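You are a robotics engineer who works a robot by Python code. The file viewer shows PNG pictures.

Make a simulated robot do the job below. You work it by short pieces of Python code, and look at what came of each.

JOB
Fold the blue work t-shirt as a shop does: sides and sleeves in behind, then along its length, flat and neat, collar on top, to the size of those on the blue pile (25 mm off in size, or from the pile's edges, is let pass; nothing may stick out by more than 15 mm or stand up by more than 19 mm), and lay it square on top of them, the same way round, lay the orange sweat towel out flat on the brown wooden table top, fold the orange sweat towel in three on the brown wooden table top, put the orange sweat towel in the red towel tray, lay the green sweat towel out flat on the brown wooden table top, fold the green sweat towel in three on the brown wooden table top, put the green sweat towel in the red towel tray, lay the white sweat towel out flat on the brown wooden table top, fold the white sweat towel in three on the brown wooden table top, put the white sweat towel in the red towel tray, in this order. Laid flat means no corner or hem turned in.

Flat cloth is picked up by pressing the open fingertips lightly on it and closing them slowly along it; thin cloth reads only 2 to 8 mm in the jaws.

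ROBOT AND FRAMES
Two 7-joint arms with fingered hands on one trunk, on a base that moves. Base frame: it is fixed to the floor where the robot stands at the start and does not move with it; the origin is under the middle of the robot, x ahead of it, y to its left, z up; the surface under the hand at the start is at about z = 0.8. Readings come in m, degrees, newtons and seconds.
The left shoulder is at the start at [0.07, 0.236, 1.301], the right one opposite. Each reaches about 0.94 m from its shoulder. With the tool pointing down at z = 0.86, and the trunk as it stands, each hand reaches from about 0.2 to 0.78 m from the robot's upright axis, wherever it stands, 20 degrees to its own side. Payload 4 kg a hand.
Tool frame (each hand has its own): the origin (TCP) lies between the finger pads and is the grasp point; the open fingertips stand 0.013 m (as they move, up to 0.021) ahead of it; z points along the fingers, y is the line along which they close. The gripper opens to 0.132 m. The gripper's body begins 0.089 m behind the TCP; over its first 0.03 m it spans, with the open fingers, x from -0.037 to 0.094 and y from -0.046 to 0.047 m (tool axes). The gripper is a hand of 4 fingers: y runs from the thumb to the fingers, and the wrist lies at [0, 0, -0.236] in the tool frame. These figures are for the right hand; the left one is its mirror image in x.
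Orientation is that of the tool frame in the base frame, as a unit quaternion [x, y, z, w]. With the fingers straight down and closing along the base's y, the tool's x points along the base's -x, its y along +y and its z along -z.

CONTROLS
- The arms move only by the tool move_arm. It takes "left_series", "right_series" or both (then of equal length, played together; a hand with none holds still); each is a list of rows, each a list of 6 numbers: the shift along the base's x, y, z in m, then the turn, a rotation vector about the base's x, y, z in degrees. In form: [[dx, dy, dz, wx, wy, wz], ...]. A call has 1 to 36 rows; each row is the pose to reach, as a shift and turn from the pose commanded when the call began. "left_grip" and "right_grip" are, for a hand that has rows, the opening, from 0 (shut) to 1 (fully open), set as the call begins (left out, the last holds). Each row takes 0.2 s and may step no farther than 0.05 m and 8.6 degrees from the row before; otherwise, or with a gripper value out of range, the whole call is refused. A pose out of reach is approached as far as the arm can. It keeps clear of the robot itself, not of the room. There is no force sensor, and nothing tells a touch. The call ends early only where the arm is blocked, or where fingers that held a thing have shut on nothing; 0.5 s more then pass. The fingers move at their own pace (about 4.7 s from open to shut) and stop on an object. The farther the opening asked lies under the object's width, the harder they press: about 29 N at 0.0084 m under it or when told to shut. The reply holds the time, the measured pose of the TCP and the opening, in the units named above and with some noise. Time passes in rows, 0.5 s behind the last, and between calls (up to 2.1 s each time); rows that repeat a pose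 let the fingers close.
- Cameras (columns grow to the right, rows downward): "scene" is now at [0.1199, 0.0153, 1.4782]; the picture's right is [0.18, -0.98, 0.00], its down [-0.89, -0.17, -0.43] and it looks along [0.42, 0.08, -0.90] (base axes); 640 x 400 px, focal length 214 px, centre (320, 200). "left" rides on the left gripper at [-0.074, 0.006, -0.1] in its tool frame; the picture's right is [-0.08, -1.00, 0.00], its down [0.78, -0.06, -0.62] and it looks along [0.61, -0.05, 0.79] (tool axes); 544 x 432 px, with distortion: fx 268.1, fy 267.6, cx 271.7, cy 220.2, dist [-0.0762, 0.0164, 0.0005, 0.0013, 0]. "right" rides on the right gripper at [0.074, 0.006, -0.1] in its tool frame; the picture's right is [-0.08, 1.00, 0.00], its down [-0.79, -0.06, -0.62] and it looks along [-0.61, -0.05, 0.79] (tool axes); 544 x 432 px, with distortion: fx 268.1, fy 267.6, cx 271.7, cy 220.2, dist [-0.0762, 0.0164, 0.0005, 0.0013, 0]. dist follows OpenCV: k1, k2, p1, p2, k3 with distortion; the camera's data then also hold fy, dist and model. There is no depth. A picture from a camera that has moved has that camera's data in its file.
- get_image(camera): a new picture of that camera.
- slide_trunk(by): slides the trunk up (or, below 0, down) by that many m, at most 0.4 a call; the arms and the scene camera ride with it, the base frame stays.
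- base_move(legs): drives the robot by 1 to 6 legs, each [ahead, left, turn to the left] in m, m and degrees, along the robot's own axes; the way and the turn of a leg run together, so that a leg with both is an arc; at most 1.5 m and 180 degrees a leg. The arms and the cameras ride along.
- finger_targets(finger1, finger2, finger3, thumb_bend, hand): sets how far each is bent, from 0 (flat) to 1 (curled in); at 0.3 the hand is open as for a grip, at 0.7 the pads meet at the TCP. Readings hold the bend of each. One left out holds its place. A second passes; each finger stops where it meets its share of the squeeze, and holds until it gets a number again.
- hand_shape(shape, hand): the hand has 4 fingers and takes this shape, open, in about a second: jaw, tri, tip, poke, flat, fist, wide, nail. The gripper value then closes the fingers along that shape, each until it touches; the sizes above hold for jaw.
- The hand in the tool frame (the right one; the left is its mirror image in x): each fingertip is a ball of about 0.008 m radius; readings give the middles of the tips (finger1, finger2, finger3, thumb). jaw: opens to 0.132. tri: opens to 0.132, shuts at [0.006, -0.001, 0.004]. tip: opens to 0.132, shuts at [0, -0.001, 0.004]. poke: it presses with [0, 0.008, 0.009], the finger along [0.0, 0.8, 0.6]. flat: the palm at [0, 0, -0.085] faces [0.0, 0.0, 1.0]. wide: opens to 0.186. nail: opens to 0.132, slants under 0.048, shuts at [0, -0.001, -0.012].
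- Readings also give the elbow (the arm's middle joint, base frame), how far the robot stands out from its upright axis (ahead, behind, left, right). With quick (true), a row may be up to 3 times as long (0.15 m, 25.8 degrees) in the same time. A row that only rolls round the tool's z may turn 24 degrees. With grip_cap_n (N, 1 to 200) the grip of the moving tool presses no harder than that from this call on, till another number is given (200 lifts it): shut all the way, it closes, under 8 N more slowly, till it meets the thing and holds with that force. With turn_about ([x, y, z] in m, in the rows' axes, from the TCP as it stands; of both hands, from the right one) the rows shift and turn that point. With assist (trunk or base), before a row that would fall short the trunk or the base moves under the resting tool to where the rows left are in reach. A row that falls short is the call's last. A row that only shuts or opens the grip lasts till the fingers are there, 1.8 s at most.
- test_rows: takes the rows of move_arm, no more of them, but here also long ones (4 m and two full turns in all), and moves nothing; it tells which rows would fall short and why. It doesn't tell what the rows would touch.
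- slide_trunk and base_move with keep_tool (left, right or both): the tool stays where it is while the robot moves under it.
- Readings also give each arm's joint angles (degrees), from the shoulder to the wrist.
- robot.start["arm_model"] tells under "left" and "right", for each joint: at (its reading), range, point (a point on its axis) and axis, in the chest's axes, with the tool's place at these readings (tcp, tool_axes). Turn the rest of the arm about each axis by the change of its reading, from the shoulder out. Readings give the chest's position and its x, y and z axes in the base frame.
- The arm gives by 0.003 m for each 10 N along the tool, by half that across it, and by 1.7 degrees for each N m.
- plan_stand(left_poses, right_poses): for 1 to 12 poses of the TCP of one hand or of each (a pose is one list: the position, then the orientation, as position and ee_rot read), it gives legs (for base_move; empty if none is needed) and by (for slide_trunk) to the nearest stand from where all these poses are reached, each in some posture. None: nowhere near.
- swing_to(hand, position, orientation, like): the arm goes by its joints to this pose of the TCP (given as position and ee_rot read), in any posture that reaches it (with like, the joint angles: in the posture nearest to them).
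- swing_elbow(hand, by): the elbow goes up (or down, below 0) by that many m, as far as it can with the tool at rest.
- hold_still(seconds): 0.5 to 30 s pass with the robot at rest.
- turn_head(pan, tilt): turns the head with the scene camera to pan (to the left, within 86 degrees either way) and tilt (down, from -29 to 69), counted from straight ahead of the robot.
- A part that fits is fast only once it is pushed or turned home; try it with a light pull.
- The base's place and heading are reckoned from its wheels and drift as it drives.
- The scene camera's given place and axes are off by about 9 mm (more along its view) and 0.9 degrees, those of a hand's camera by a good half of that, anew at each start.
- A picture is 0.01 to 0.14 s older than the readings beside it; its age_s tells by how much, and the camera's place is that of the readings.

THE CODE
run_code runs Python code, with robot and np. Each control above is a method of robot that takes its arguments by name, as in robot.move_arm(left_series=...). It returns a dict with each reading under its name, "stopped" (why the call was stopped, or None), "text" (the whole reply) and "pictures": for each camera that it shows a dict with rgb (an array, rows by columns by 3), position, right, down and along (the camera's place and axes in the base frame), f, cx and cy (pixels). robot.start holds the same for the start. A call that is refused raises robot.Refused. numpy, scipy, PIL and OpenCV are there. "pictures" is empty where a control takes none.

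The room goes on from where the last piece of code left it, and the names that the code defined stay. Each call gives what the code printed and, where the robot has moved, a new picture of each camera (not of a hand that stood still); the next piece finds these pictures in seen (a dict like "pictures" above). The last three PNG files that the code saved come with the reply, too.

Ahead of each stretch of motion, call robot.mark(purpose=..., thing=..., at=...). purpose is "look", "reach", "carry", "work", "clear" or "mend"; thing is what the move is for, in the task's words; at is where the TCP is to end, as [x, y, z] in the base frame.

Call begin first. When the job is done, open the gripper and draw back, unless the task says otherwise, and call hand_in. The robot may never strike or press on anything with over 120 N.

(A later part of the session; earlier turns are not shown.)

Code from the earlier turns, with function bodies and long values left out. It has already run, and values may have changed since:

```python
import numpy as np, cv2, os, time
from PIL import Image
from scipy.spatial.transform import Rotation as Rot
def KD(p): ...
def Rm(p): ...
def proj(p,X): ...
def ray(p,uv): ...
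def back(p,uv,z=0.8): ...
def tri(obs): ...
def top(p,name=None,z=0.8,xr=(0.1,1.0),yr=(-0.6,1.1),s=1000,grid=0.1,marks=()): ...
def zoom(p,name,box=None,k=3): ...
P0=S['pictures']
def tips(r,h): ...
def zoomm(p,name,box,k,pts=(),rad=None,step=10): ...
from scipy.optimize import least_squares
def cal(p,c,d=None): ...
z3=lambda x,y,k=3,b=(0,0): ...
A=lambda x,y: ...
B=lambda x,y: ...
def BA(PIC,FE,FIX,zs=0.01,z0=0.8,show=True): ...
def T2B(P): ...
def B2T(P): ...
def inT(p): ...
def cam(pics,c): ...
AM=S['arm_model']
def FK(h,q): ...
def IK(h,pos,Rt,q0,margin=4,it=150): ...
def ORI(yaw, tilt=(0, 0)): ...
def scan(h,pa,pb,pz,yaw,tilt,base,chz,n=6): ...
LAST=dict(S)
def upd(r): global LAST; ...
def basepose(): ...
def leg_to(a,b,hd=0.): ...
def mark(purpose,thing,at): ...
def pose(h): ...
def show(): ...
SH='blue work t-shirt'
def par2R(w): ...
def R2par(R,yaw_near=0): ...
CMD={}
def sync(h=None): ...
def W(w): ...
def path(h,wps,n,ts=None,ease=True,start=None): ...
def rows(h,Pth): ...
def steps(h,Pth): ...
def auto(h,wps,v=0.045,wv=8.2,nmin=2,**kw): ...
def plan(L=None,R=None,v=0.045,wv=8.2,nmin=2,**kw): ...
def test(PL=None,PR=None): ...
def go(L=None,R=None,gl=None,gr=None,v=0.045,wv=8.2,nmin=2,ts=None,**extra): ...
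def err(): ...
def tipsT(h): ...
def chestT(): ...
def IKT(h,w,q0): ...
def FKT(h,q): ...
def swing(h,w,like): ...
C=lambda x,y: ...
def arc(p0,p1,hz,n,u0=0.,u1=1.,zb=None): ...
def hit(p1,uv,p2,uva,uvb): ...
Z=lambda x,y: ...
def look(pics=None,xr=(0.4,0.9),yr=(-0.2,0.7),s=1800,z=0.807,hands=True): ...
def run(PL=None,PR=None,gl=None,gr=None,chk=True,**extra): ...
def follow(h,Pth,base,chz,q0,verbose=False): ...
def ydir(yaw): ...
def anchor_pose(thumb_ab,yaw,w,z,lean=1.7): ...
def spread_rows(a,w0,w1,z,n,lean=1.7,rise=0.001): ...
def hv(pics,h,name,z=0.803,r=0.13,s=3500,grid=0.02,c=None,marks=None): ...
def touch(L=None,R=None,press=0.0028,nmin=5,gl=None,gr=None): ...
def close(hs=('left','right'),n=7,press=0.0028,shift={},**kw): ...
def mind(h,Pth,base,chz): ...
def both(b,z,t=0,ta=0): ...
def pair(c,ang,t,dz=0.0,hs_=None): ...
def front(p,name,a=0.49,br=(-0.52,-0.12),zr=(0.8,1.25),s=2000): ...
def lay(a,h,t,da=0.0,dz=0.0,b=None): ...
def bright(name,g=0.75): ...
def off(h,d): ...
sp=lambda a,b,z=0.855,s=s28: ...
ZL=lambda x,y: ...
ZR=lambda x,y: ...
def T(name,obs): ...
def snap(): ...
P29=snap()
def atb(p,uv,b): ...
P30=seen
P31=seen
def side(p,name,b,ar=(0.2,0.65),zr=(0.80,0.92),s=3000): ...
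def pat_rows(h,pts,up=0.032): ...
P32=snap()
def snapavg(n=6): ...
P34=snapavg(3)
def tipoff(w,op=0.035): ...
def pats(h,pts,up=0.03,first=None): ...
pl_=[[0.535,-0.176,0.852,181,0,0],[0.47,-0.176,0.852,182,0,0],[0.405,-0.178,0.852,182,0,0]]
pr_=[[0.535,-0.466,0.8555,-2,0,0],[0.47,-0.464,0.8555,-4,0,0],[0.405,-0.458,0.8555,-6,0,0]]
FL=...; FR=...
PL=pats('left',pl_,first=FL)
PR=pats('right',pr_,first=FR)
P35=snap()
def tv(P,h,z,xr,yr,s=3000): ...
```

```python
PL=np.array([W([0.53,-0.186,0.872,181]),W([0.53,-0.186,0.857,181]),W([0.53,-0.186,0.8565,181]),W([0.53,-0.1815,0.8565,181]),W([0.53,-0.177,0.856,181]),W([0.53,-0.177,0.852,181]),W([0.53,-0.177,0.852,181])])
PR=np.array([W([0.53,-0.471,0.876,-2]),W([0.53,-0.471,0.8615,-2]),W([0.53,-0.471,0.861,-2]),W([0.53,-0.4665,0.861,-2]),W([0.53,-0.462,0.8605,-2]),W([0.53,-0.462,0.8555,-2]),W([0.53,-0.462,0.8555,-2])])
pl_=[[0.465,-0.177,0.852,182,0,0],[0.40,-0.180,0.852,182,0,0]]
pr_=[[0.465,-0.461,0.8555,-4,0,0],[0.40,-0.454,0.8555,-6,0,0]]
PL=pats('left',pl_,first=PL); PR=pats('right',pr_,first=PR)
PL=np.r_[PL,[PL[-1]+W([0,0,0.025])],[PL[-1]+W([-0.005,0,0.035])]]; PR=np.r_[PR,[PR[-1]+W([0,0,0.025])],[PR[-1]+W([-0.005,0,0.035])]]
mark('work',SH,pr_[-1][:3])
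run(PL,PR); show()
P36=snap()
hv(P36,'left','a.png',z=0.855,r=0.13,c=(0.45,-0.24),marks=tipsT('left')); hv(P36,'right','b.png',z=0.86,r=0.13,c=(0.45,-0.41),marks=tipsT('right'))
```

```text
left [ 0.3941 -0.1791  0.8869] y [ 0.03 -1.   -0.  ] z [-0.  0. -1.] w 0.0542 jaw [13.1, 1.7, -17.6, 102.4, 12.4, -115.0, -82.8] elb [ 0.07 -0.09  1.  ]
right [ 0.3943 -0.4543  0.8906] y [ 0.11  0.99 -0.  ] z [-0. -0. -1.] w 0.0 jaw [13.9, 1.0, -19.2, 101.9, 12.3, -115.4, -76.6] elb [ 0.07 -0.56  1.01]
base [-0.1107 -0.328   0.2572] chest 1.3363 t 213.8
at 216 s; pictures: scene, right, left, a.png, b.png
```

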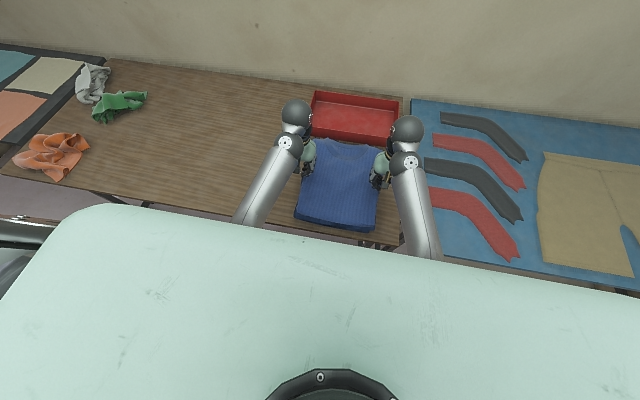

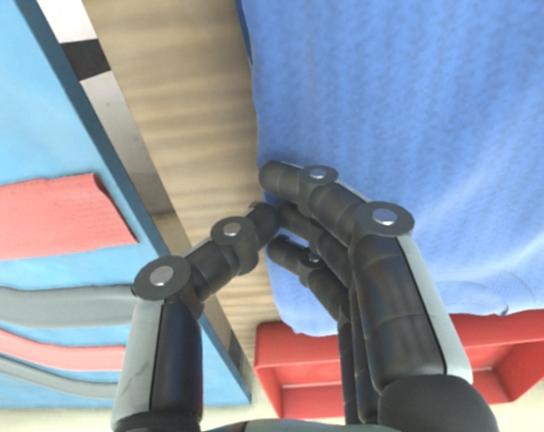

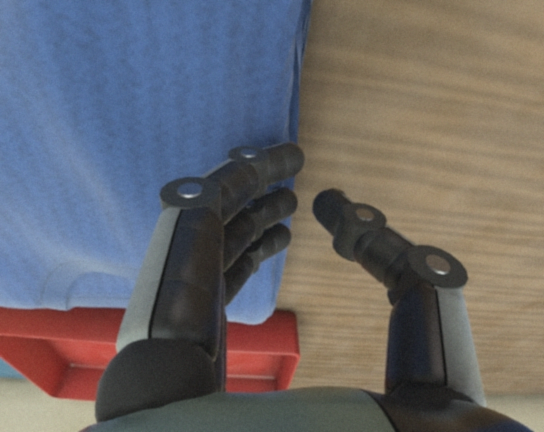

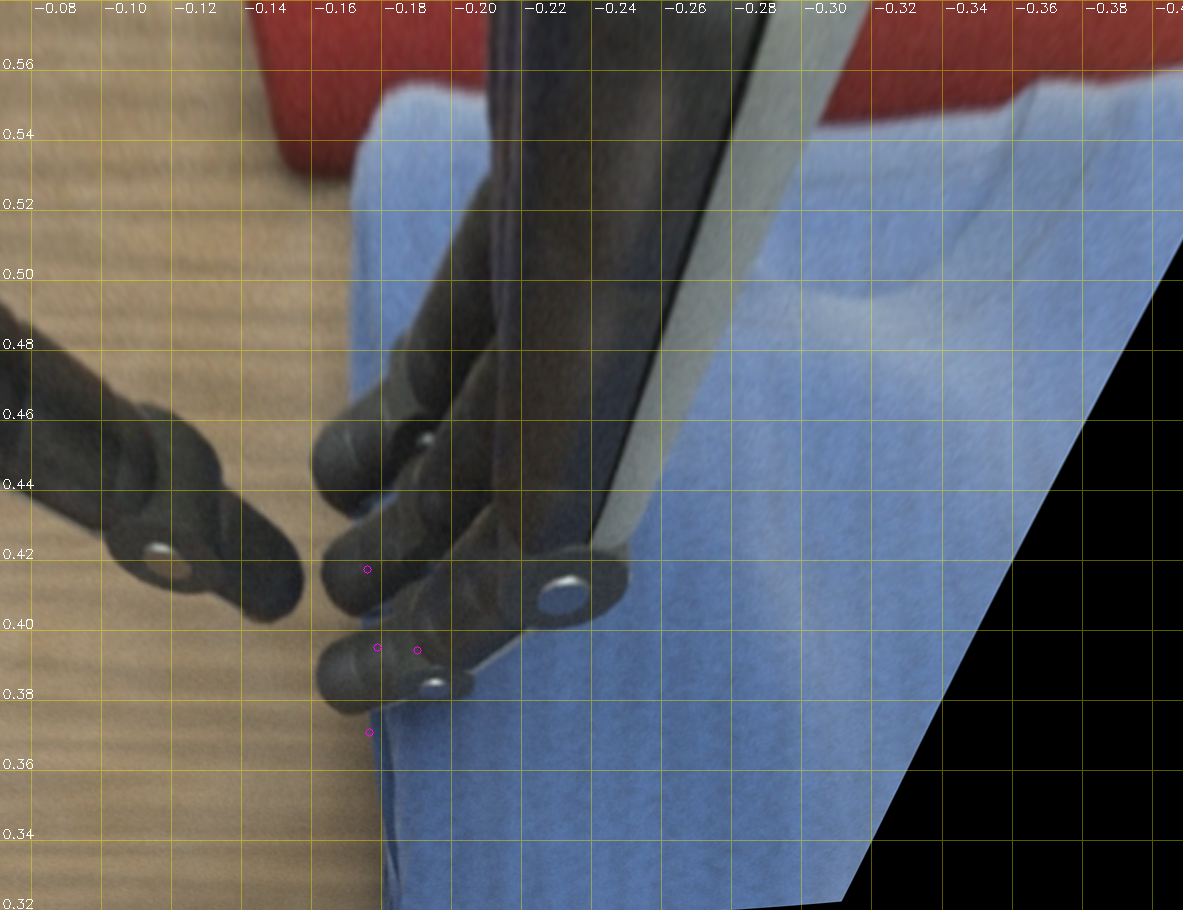

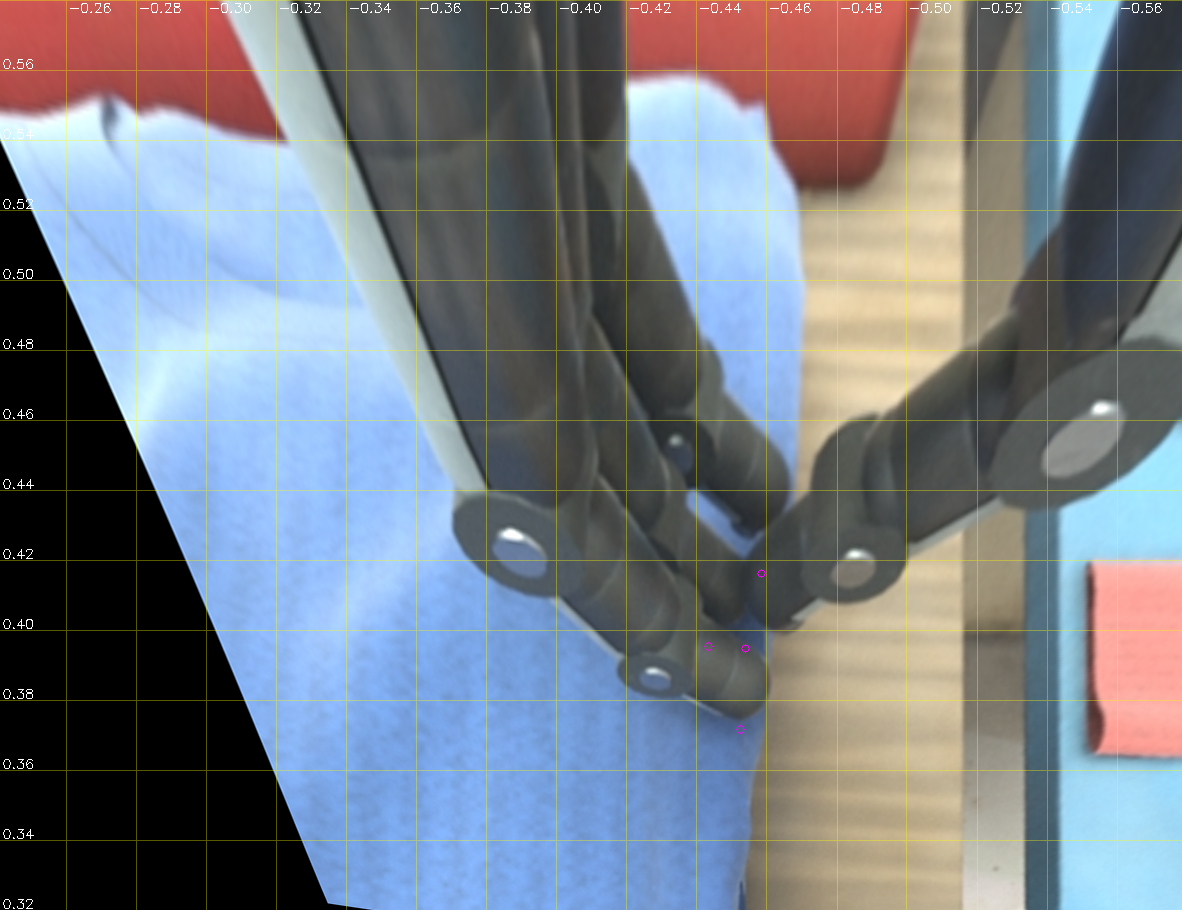

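```python
mark('work',SH,[0.275,-0.456,0.8555])
upd(robot.slide_trunk(by=0.11,keep_tool='both')); sync(); show()
pl_=[[0.335,-0.177,0.852,183,0,0],[0.277,-0.182,0.852,183,0,0]]
pr_=[[0.335,-0.461,0.8555,-6,0,0],[0.277,-0.456,0.8555,-4,0,0]]
FL,FR=plan([W(pl_[0])+W([0,0,0.032])],[W(pr_[0])+W([0,0,0.032])],nmin=3)
PL=pats('left',pl_,first=FL); PR=pats('right',pr_,first=FR)
run(PL,PR,gl=0.015,gr=0.015); err()
P37=snap()
```

```text
left [ 0.3939 -0.1789  0.8867] y [ 0.03 -1.   -0.01] z [-0.    0.01 -1.  ] w 0.0 jaw [9.1, -0.4, -15.9, 88.8, 12.7, -97.9, -85.1] elb [ 0.04 -0.1   1.11]
right [ 0.3943 -0.4544  0.8898] y [ 0.11  0.99 -0.  ] z [-0. -0. -1.] w 0.0 jaw [9.6, -1.2, -16.7, 88.5, 10.0, -98.2, -77.1] elb [ 0.05 -0.54  1.11]
base [-0.1106 -0.328   0.2572] chest 1.4458 t 217.7
left meas-cmd mm [-0.8 -0.8  4. ] deg [-0.1 -0.2  0.1] w 0.015 bend [0.66, 0.66, 0.66, 0.65]
right meas-cmd mm [-0.8 -0.3  3.7] deg [ 0.3 -0.4  0.1] w 0.0161 bend [0.66, 0.66, 0.66, 0.65]
at 220 s; pictures: scene, right, left
```

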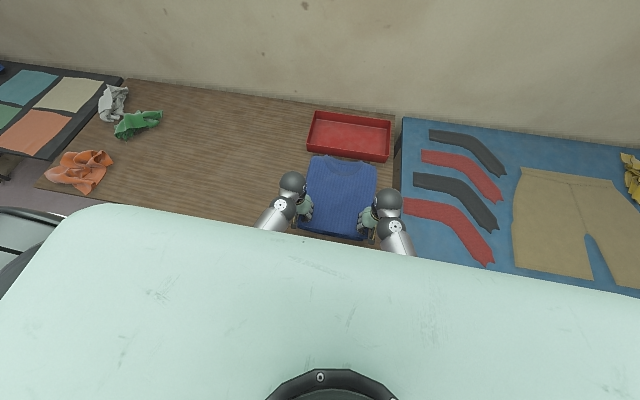

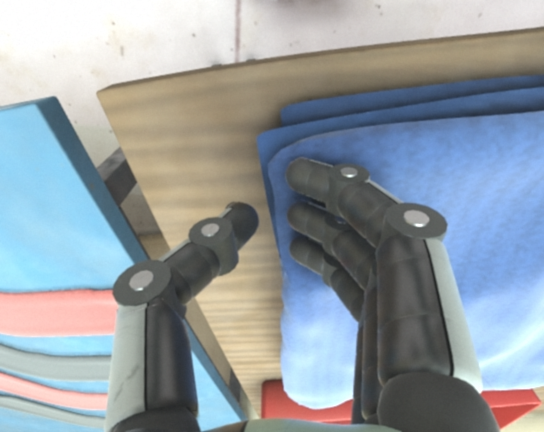

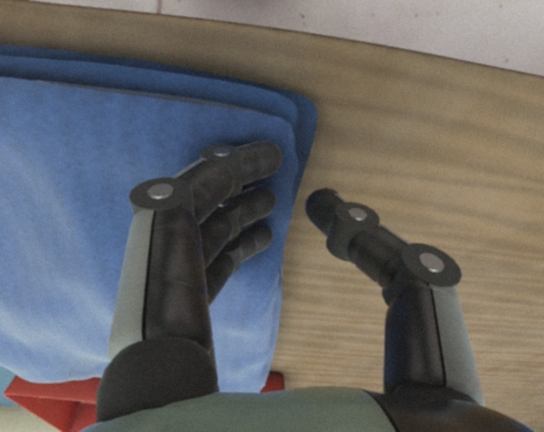

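```python
mark('clear',SH,[0.22,-0.42,0.93])
go([off('left',[0,0,0.035]),[0.33,-0.10,0.90,135,5,0],[0.38,-0.02,0.88,90,8,-12]],[off('right',[0,0,0.035]),[0.24,-0.44,0.92,0,6,0],[0.20,-0.42,0.93,0,12,0]],gl=0.05,gr=0.05,ts=[0.15,0.6,1])
show(); P38=snapavg(2)
zoom(P38['left'],'a.png',(0,216,544,432),3); zoom(P38['right'],'b.png',None,2)
top(cam(P38,'scene'),'c.png',z=0.855,xr=(0.15,0.68),yr=(-0.58,-0.06),s=1800,grid=0.05)
```

```text
Traceback (most recent call last):
  File "code106", line 2, in <module>
    go([off('left',[0,0,0.035]),[0.33,-0.10,0.90,135,5,0],[0.38,-0.02,0.88,90,8,-12]],[off('right',[0,0,0.035]),[0.24,-0.44,0.92,0,6,0],[0.20,-0.42,0.93,0,12,0]],gl=0.05,gr=0.05,ts=[0.15,0.6,1])
    ~~^^^^^^^^^^^^^^^^^^^^^^^^^^^^^^^^^^^^^^^^^^^^^^^^^^^^^^^^^^^^^^^^^^^^^^^^^^^^^^^^^^^^^^^^^^^^^^^^^^^^^^^^^^^^^^^^^^^^^^^^^^^^^^^^^^^^^^^^^^^^^^^^^^^^^^^^^^^^^^^^^^^^^^^^^^^^^^^^^^^^^^^^^^^^
  File "code11", line 65, in go
    PL,PR=plan(L,R,v,wv,nmin,ts=ts); return run(PL,PR,gl,gr,**extra)
                                            ~~~^^^^^^^^^^^^^^^^^^^^^
  File "code30", line 9, in run
    if not t.startswith('every row'): raise RuntimeError(t)
                                      ^^^^^^^^^^^^^^^^^^^^^
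RuntimeError: left hand would fall short: row 19, 20, 21, 22 (row 19: the arm would meet the robot's body; short by 0.005 m and 2.0 degrees; another posture of the arm reaches the last pose; with assist the robot looks for a place from which the rows are in reach)
left fingertips at the last pose, as now bent (base frame): [[0.356, 0.082, 0.869], [0.361, 0.06, 0.874], [0.366, 0.038, 0.878], [0.392, 0.068, 0.88]]
right fingertips at the last pose, as now bent (base frame): [[0.264, -0.355, 0.921], [0.286, -0.351, 0.926], [0.308, -0.345, 0.931], [0.292, -0.381, 0.928]]
at 220 s; pictures: scene
```

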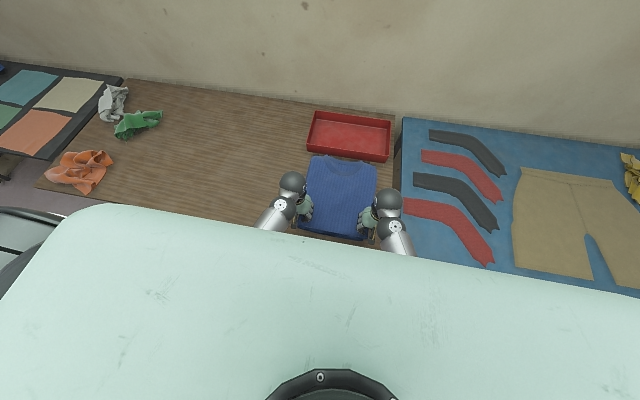

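```python
mark('clear',SH,[0.22,-0.42,0.93])
go([off('left',[0,0,0.035]),[0.33,-0.10,0.90,140,4,0],[0.36,-0.02,0.885,104,4,-6]],[off('right',[0,0,0.035]),[0.24,-0.44,0.92,0,6,0],[0.20,-0.42,0.93,0,12,0]],gl=0.05,gr=0.05,ts=[0.15,0.6,1])
show(); P38=snapavg(2)
zoom(P38['left'],'a.png',(0,216,544,432),3); zoom(P38['right'],'b.png',None,2)
top(cam(P38,'scene'),'c.png',z=0.855,xr=(0.15,0.68),yr=(-0.58,-0.06),s=1800,grid=0.05)
```

```text
left [ 0.3602 -0.0195  0.8857] y [-0.97 -0.24 -0.04] z [ 0.07 -0.1  -0.99] w 0.05 jaw [5.6, -9.2, 29.5, 96.1, -31.7, -96.8, -163.6] elb [ 0.02 -0.13  1.11]
right [ 0.2003 -0.4195  0.9302] y [-0.01  1.    0.  ] z [ 0.21  0.   -0.98] w 0.049 jaw [-10.3, 26.6, -46.9, 127.1, 10.3, -92.9, -48.2] elb [-0.08 -0.69  1.13]
base [-0.1106 -0.328   0.2572] chest 1.4464 t 225.2
at 225 s; pictures: scene, right, left, a.png, b.png, c.png
```

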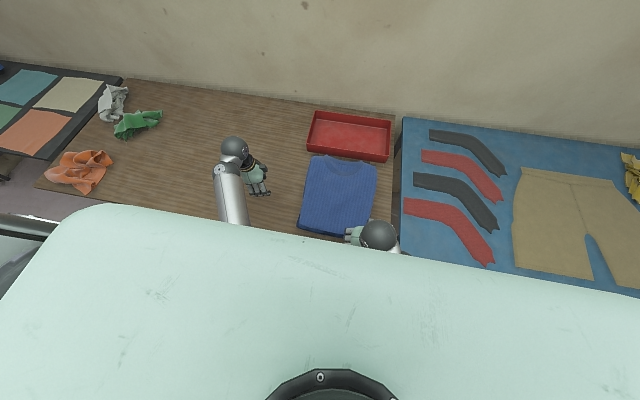

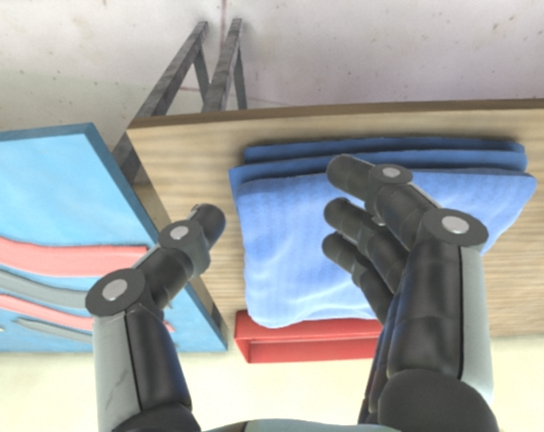

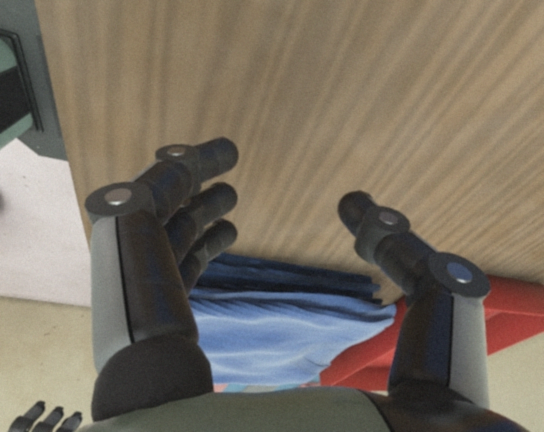

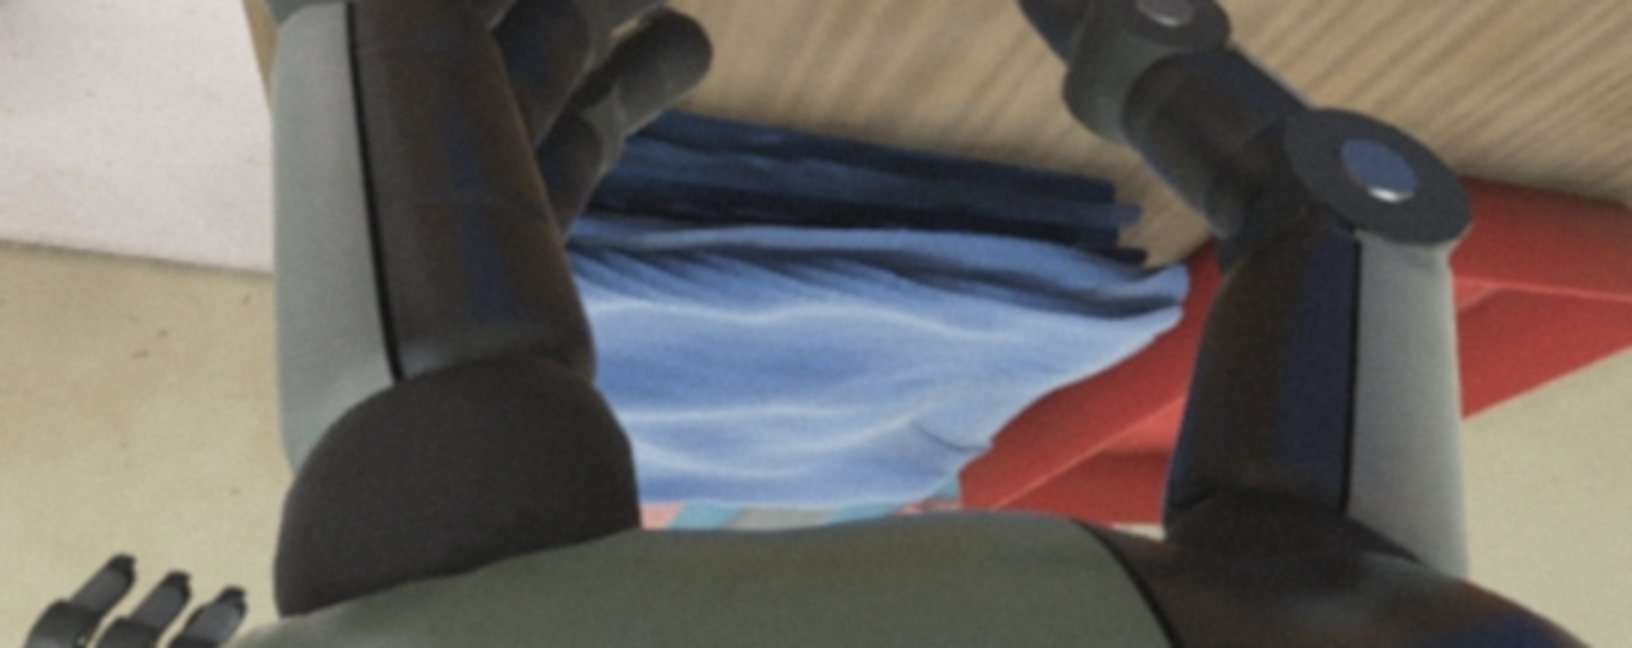

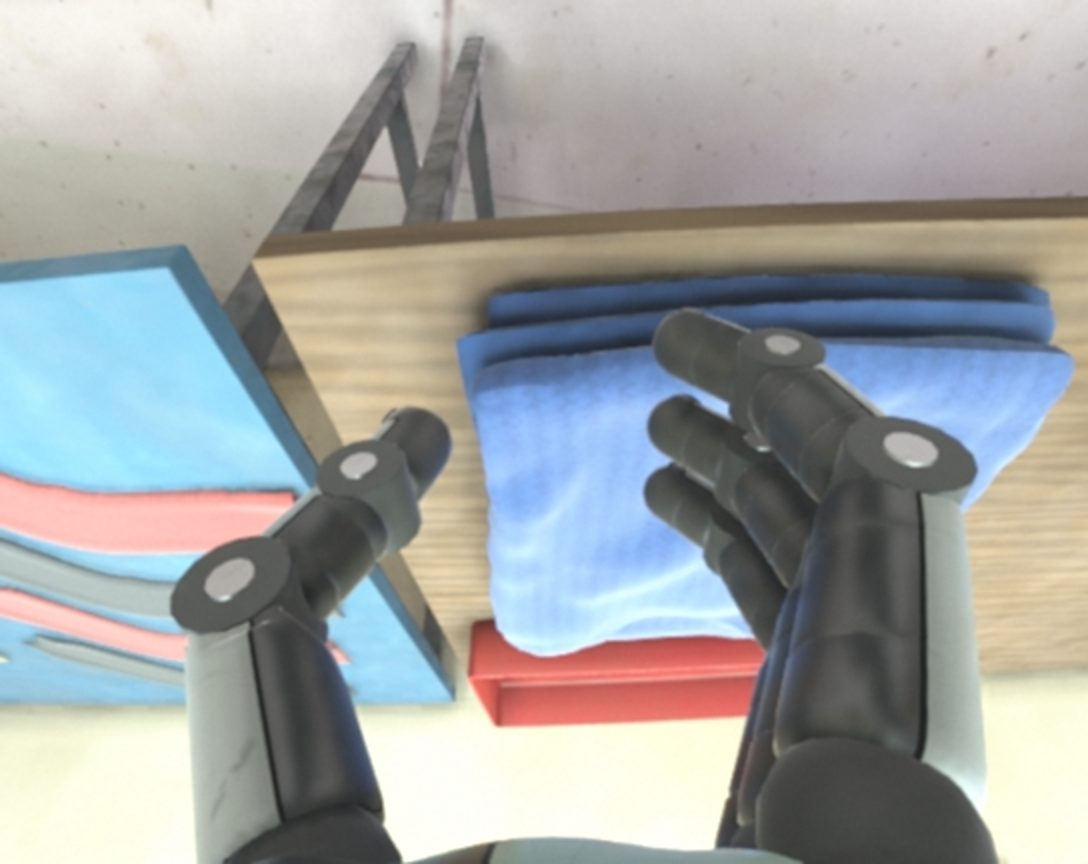

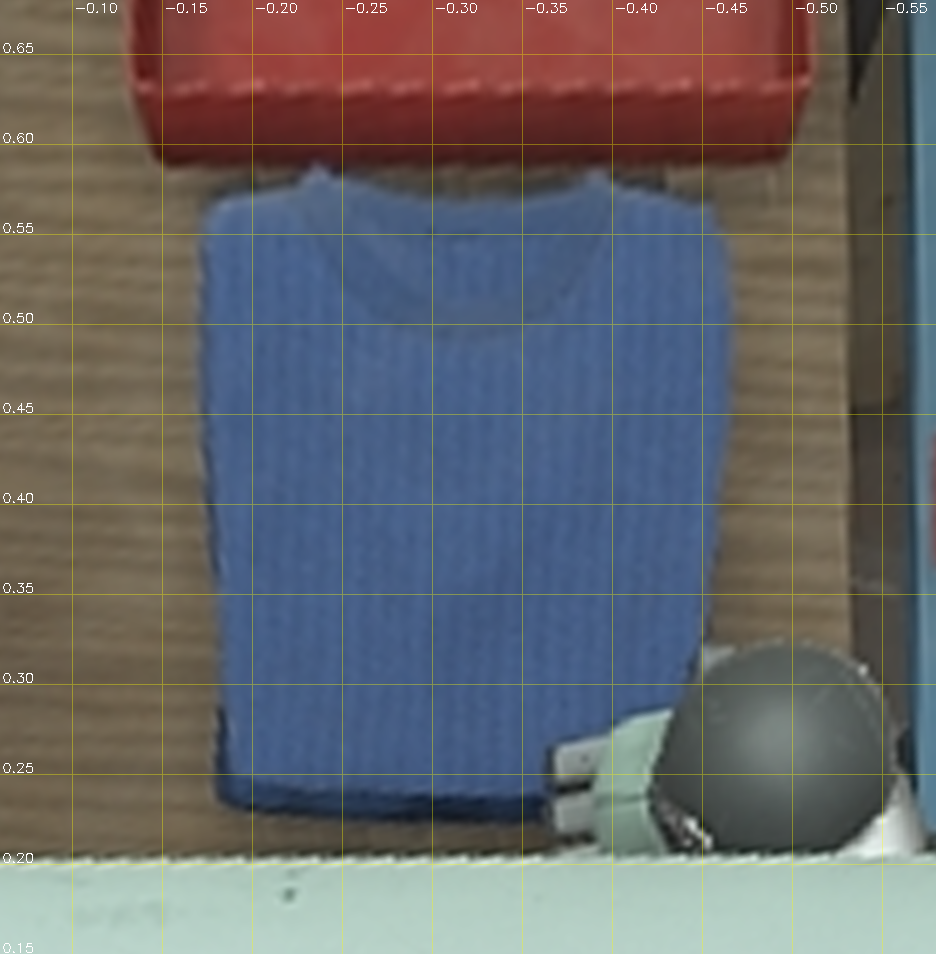

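```python
Image.fromarray(np.vstack([side(cam(P38,'left'),None,-0.445),side(cam(P38,'left'),None,-0.18,zr=(0.78,0.9))])).save('a.png')
front(cam(P38,'right'),'b.png',a=0.52,br=(-0.52,-0.25),zr=(0.8,0.92),s=4500)
front(cam(P38,'right'),'c.png',a=0.245,br=(-0.50,-0.15),zr=(0.78,0.9),s=4000)
```

```text
at 225 s; pictures: a.png, b.png, c.png
```

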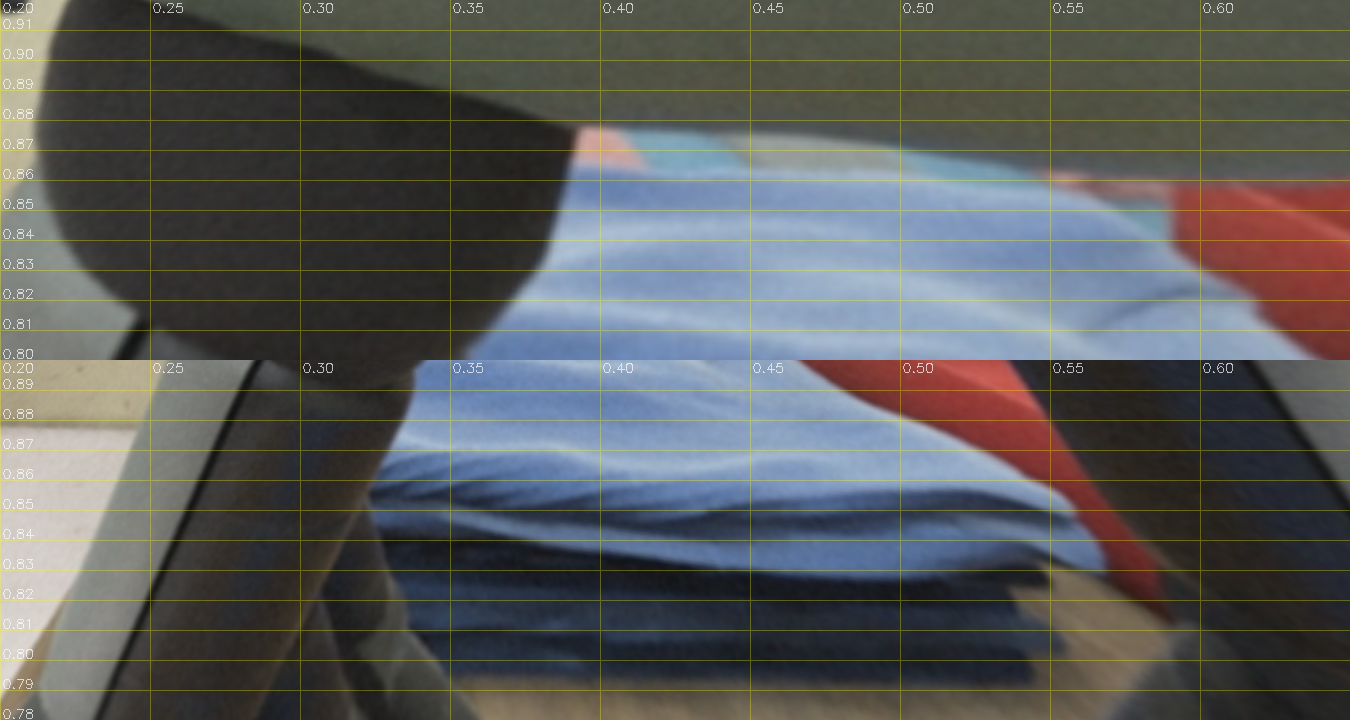

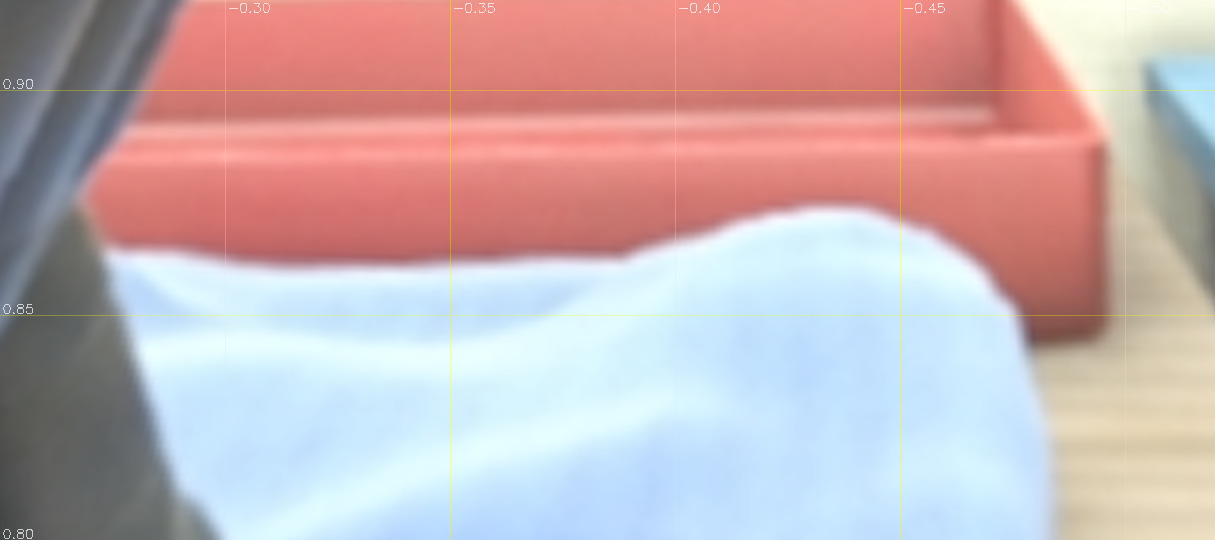

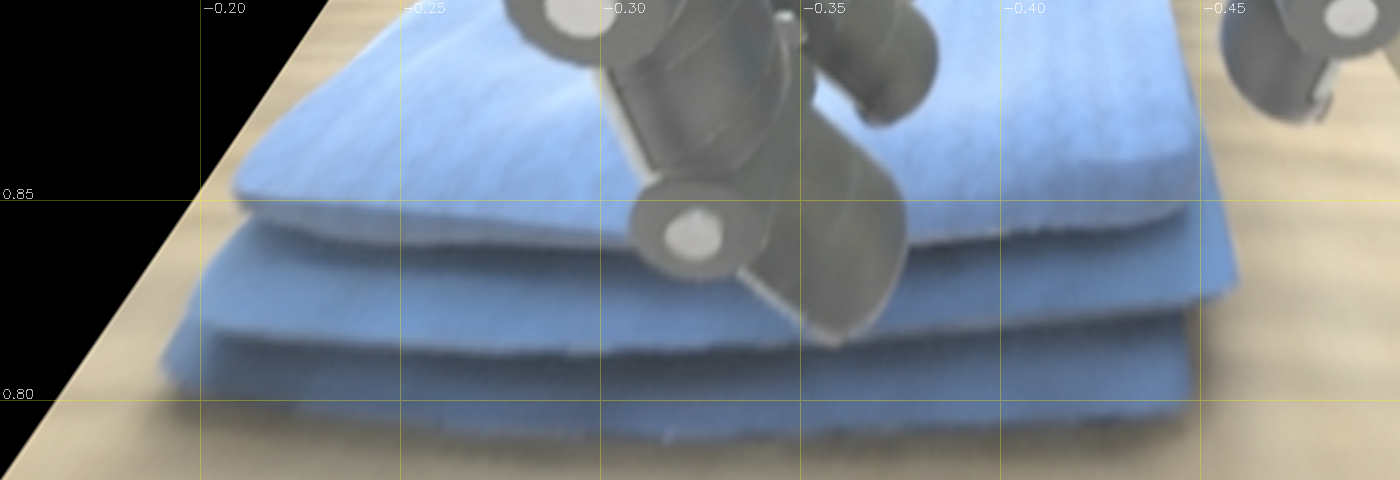

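```python
OR_='orange sweat towel'; GR_='green sweat towel'; WH_='white sweat towel'
mark('reach',OR_,[0.33,0.81,1.0])
go([[0.35,-0.06,0.95,135,4,0],[0.33,-0.09,1.0,175,0,0]],[[0.24,-0.50,0.99,0,10,0]],gl=0.11,gr=0.05)
upd(robot.base_move(legs=[leg_to(-0.11,0.57,0)])); sync(); show()
P39=snapavg(2)
top(cam(P39,'scene'),'a.png',z=0.82,xr=(0.18,0.98),yr=(0.4,1.1),s=1400,grid=0.05)
zoom(P39['left'],'b.png',None,2)
```

```text
Traceback (most recent call last):
  File "code109", line 3, in <module>
    go([[0.35,-0.06,0.95,135,4,0],[0.33,-0.09,1.0,175,0,0]],[[0.24,-0.50,0.99,0,10,0]],gl=0.11,gr=0.05)
    ~~^^^^^^^^^^^^^^^^^^^^^^^^^^^^^^^^^^^^^^^^^^^^^^^^^^^^^^^^^^^^^^^^^^^^^^^^^^^^^^^^^^^^^^^^^^^^^^^^^
  File "code11", line 65, in go
    PL,PR=plan(L,R,v,wv,nmin,ts=ts); return run(PL,PR,gl,gr,**extra)
                                            ~~~^^^^^^^^^^^^^^^^^^^^^
  File "code30", line 9, in run
    if not t.startswith('every row'): raise RuntimeError(t)
                                      ^^^^^^^^^^^^^^^^^^^^^
RuntimeError: left hand would fall short: row 10, 11 (row 10: joint 6 at its end (1 is at the shoulder); short by 0.004 m and 3.0 degrees; another posture of the arm reaches the last pose; with assist the robot looks for a place from which the rows are in reach)
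left fingertips at the last pose, as now bent (base frame): [[0.323, -0.051, 0.996], [0.346, -0.047, 0.996], [0.369, -0.044, 0.996], [0.337, 0.019, 0.996]]
right fingertips at the last pose, as now bent (base frame): [[0.316, -0.407, 0.982], [0.338, -0.402, 0.986], [0.36, -0.397, 0.99], [0.353, -0.467, 0.987]]
at 225 s; pictures: scene
```

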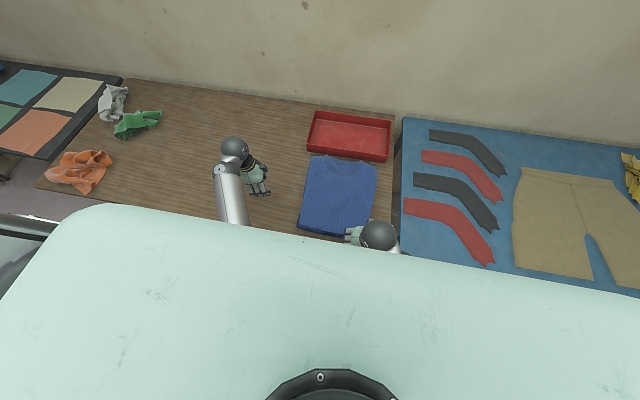

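```python
print(robot.start['left_joint angles'],robot.start['right_joint angles'])
def family(h,w,js=(0,15,30,45,60,75)):
    c,Rc=chestT(); w=W(w); pos=Rc.T@(w[:3]-c); Rt=Rc.T@par2R(w).as_matrix()
    rg=np.array(AM[h]['range']); out=[]
    q=np.array([10,20,-40,100,0,-90,-60.])
    for j2 in js:
        def f(q):
            p,R,_,_=FK(h,q); return np.r_[(p-pos)*1000,np.degrees(Rot.from_matrix(R@Rt.T).as_rotvec())*3,(q[1]-j2)*0.3]
        s=least_squares(f,q); q=s.x; out.append(q.copy()); print(j2,np.round(q),np.round(np.linalg.norm(f(q)[:6]),1))
    return out
for yaw in(180,90):
    print(yaw); F=family('left',[0.33,-0.09,1.0,yaw,0,0])
```

```text
[11.4, 124.0, -15.9, 125.1, -67.6, 25.0, -147.7] [128.4, -4.0, -120.0, 74.6, -68.3, 45.3, 77.4]
180
0 [   1.   -0.    0.  116.    0. -117.  -90.] 0.0
15 [   4.   15.  -17.  115.   34. -119. -104.] 0.0
30 [  15.   30.  -39.  112.   68. -126. -117.] 0.0
45 [  50.   42.  -89.  105.  110. -146. -124.] 0.1
60 [  50.   42.  -89.  105.  111. -146. -124.] 0.3
75 [  50.   42.  -89.  105.  111. -146. -124.] 0.6
90
0 [   1.   -0.    0.  116.    0. -117. -180.] 0.0
15 [   4.   15.  -17.  115.   34. -119. -194.] 0.0
30 [  15.   30.  -39.  112.   68. -126. -207.] 0.0
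45 [  50.   42.  -89.  105.  110. -146. -214.] 0.1
60 [  50.   42.  -89.  105.  111. -146. -214.] 0.3
75 [  50.   42.  -89.  105.  111. -146. -214.] 0.6
at 225 s; pictures: none, as the robot has not moved
```

```python
def elbow_of(h,q):
    o=FK(h,q); return o[2],o[3]
o=FK('left',np.array(LAST['left_joint angles'])); print([np.shape(x) for x in o])
```

```text
[(3,), (3, 3), (7, 3), (7, 3)]
at 225 s; pictures: none, as the robot has not moved
```

```python
def circle(h,rel,w,n=9,show_=True):
    # rel: TCP relative to chest origin (table axes)
    Rt=par2R(W([0,0,0]+list(w))).as_matrix(); pos=np.array(rel,float)
    _,_,pts,_=FK(h,np.zeros(7)+[10,20,-40,100,0,-90,-60]); S=pts[1]; sg=1 if h=='left' else -1
    Wr=pos-0.236*Rt[:,2]; u=(Wr-S)/np.linalg.norm(Wr-S); dn=np.array([0,0,-1.]); dn=dn-u*(dn@u); dn/=np.linalg.norm(dn); ou=np.cross(dn,u); ou*=np.sign(ou[1]*sg)
    res=[]; rg=np.array(AM[h]['range'])
    for sw in range(0,150,15):
        e=dn*np.cos(np.radians(sw))+ou*np.sin(np.radians(sw)); best=None
        for q0 in([10,20,-40,100,0,-100,-90],[40,50,-80,100,-40,-10,-100],[10,80,-40,100,-60,-10,-100],[100,40,-120,100,-50,20,0],[40,50,-80,100,-40,-10,60]):
            def f(q):
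                p,R,pt,_=FK(h,q); v=pt[3]-S; v=v-u*(v@u); v/=np.linalg.norm(v)+1e-9
                return np.r_[(p-pos)*1000,np.degrees(Rot.from_matrix(R@Rt.T).as_rotvec())*3,(v-e)*50]
            s=least_squares(f,np.array(q0,float),bounds=(rg[:,0]-0.1,rg[:,1]+0.1),max_nfev=60); c=np.linalg.norm(f(s.x))
            if best is None or c<best[0]: best=(c,s.x)
            if c<0.5: break
        res.append((sw,best[0],best[1]))
        if show_: print(sw,round(best[0],1),np.round(best[1]).astype(int),'elb',np.round(FK(h,best[1])[2][3],2))
    return res
c,Rc=chestT(); print(c)
print('hover'); r1=circle('left',np.array([0.33,-0.09,1.0])-c,[180,0,0])
print('table'); r2=circle('left',np.array([0.33,-0.09,0.82])-c,[180,0,0])
```

```text
[-0.10983221 -0.32429962  1.4464    ]
hover
0 5.7 [   0    0    0  117    0 -115  -90] elb [ 0.1   0.23 -0.35]
15 8.6 [   1   10  -11  117   22 -115  -99] elb [ 0.1   0.29 -0.34]
30 15.3 [   3   17  -20  117   39 -115 -105] elb [ 0.11  0.33 -0.33]
45 23.7 [   5   23  -28  117   51 -115 -109] elb [ 0.12  0.36 -0.32]
60 27.7 [ 56  52 -72 111 -84 -22  54] elb [ 0.27  0.49 -0.12]
75 16.4 [ 60  51 -76 110 -84 -21  56] elb [ 0.28  0.48 -0.11]
90 5.1 [ 64  49 -81 110 -84 -19  58] elb [ 0.29  0.48 -0.1 ]
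105 0.0 [ 76  49 -97 110 -77 -15  60] elb [ 0.31  0.47 -0.06]
120 0.0 [  93   45 -120  112  -63   -8   65] elb [ 0.33  0.46 -0.  ]
135 0.0 [ 106   37 -140  114  -48   -3   70] elb [0.35 0.42 0.06]
table
0 0.0 [ -3   0   0  91   0 -88 -90] elb [ 0.08  0.23 -0.35]
15 0.0 [  6   8   3  81 -74 -82 -20] elb [ 0.13  0.28 -0.34]
30 0.0 [ 10  16  -9  79 -81 -73  -4] elb [ 0.16  0.32 -0.32]
45 0.0 [ 15  24 -22  79 -80 -62   7] elb [ 0.18  0.36 -0.3 ]
60 0.0 [ 21  31 -38  80 -77 -52  15] elb [ 0.2   0.4  -0.28]
75 0.0 [ 30  37 -55  82 -71 -42  23] elb [ 0.23  0.42 -0.24]
90 0.0 [ 42  40 -75  83 -65 -32  31] elb [ 0.26  0.43 -0.21]
105 0.0 [ 55  40 -97  85 -57 -23  40] elb [ 0.3   0.43 -0.17]
120 0.0 [  67   37 -117   87  -48  -16   49] elb [ 0.33  0.42 -0.13]
135 0.0 [  77   30 -136   88  -38   -9   58] elb [ 0.37  0.39 -0.09]
at 225 s; pictures: none, as the robot has not moved
```

```python
mark('reach',OR_,[0.36,0.80,1.0])
go([[0.35,-0.07,0.99,125,14,0]],[[0.24,-0.50,0.99,0,14,0]],gl=0.11,gr=0.05)
upd(robot.base_move(legs=[leg_to(-0.11,0.55,0)])); sync(); show()
P39=snapavg(2)
top(cam(P39,'scene'),'a.png',z=0.82,xr=(0.18,0.98),yr=(0.4,1.1),s=1400,grid=0.05)
zoom(P39['left'],'b.png',None,2)
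```

```text
left [0.3692 0.7952 0.99  ] y [-0.81 -0.56 -0.19] z [ 0.23 -0.01 -0.97] w 0.1109 jaw [-4.4, -7.8, 11.5, 120.4, -18.1, -101.5, -140.5] elb [-0.02  0.74  1.1 ]
right [0.2492 0.3677 0.99  ] y [0.01 1.   0.  ] z [ 0.25 -0.   -0.97] w 0.0493 jaw [-18.4, 20.8, -25.3, 135.7, 18.4, -97.9, -76.4] elb [-0.11  0.2   1.13]
base [-0.0967  0.5511 -1.4428] chest 1.4469 t 231.6
at 232 s; pictures: scene, right, left, a.png, b.png
```

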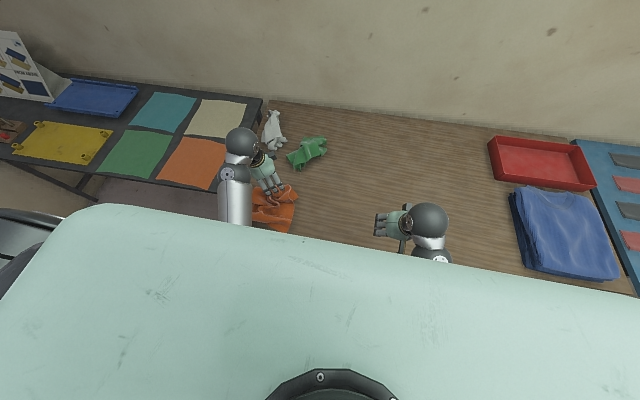

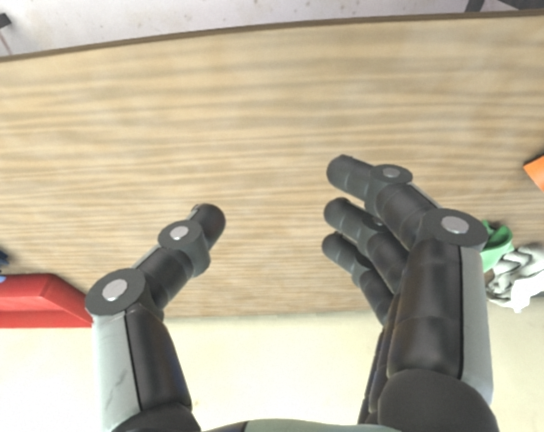

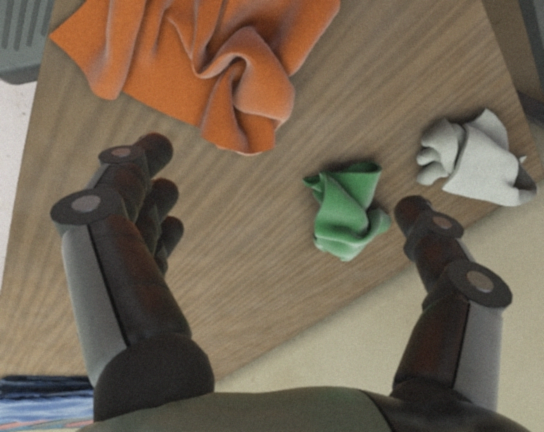

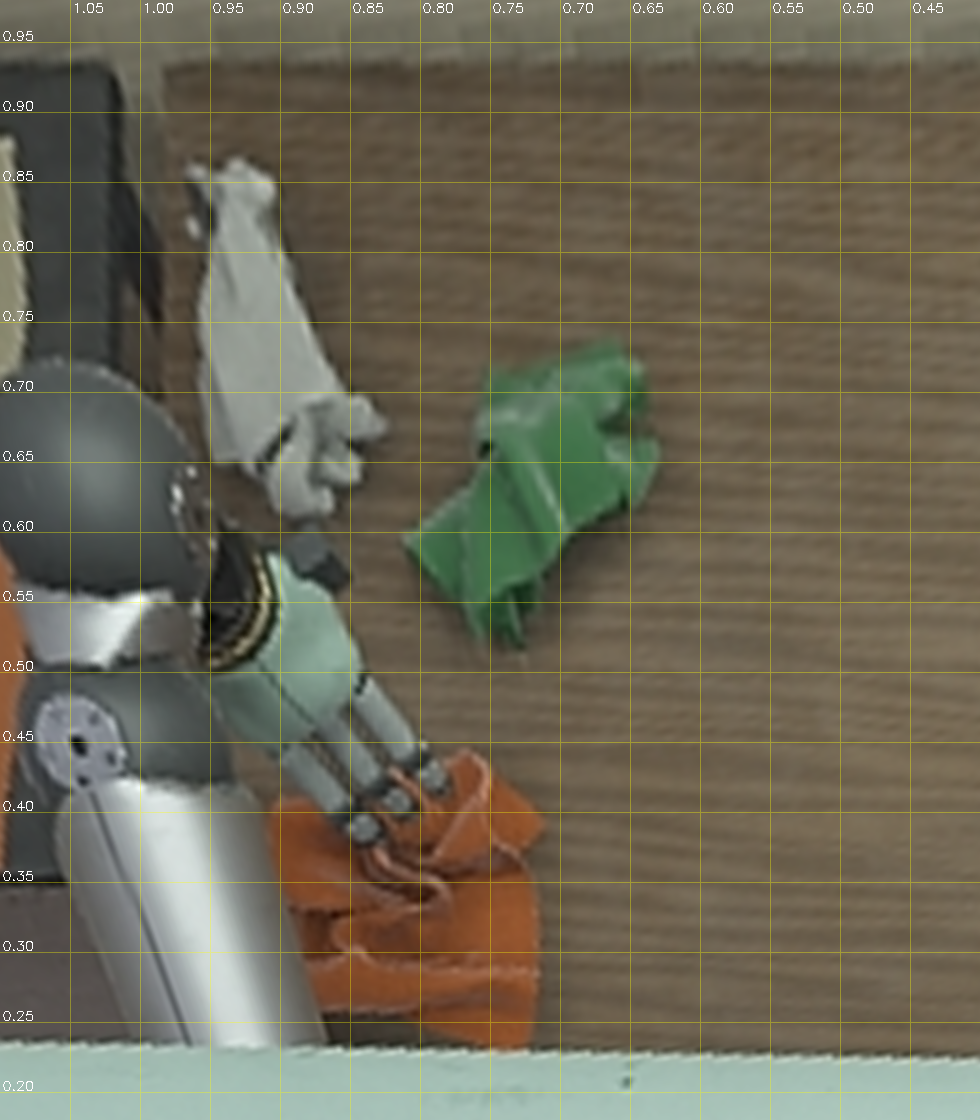

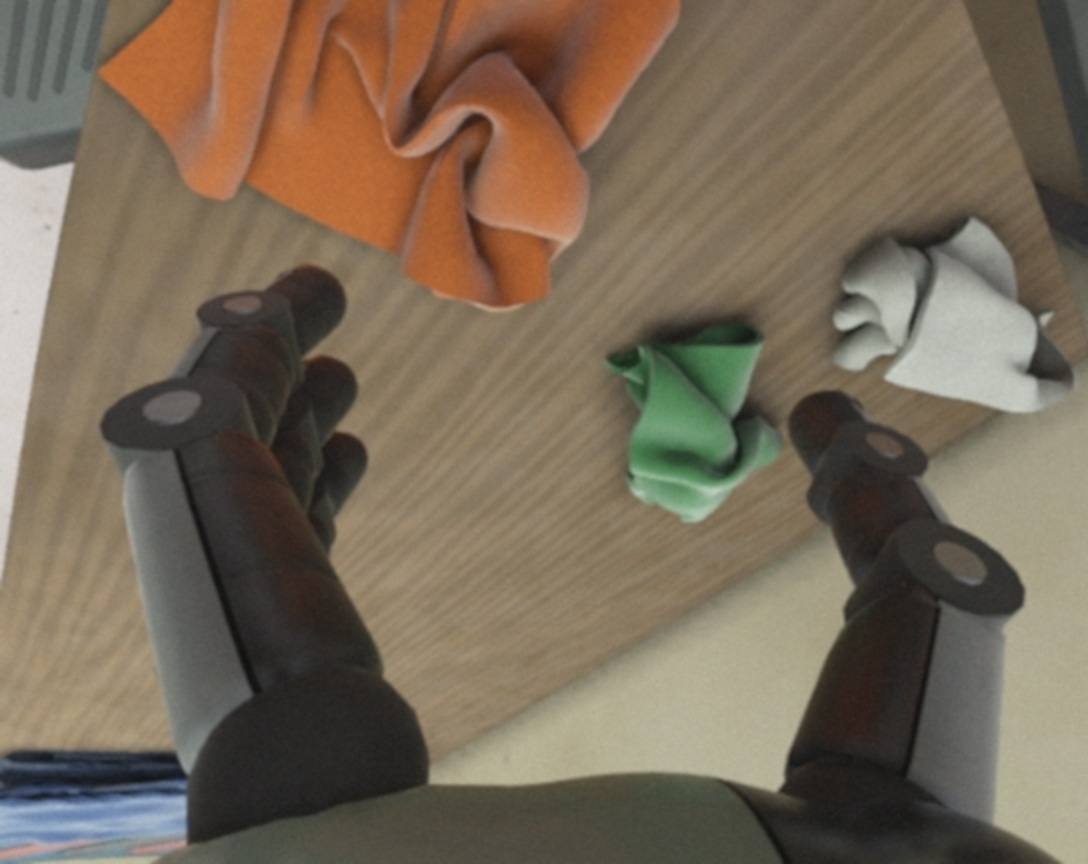

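```python
w=[0.265,0.81,0.97,180,0,0]
q,e,er=IKT('left',w,[80,50,-105,115,-65,-10,55]); print(np.round(q),e,er)
mark('reach',OR_,w[:3])
swing('left',w,q); show()
P40=snapavg(2)
top(cam(P40,'left'),'a.png',z=0.815,xr=(0.19,0.5),yr=(0.66,0.98),s=3200,grid=0.02); bright('a.png',0.8)
top(cam(P39,'left'),'b.png',z=0.815,xr=(0.19,0.5),yr=(0.66,0.98),s=3200,grid=0.02); bright('b.png',0.8)
```

```text
[  77.   58. -110.  123.  -67.  -22.   63.] 1.6426586158027218e-05 1.26090357584507e-05
left [0.2656 0.8106 0.9704] y [ 0. -1.  0.] z [ 0. -0. -1.] w 0.1109 jaw [76.0, 58.7, -108.0, 123.5, -68.0, -22.5, 63.0] elb [0.18 1.06 1.39]
right [0.2491 0.3665 0.9901] y [0.01 1.   0.  ] z [ 0.25 -0.   -0.97] w 0.0493 jaw [-18.6, 20.8, -25.3, 135.7, 18.4, -97.8, -76.5] elb [-0.11  0.2   1.13]
base [-0.0967  0.5506 -1.4428] chest 1.4479 t 236.4
at 236 s; pictures: scene, left, a.png, b.png
```

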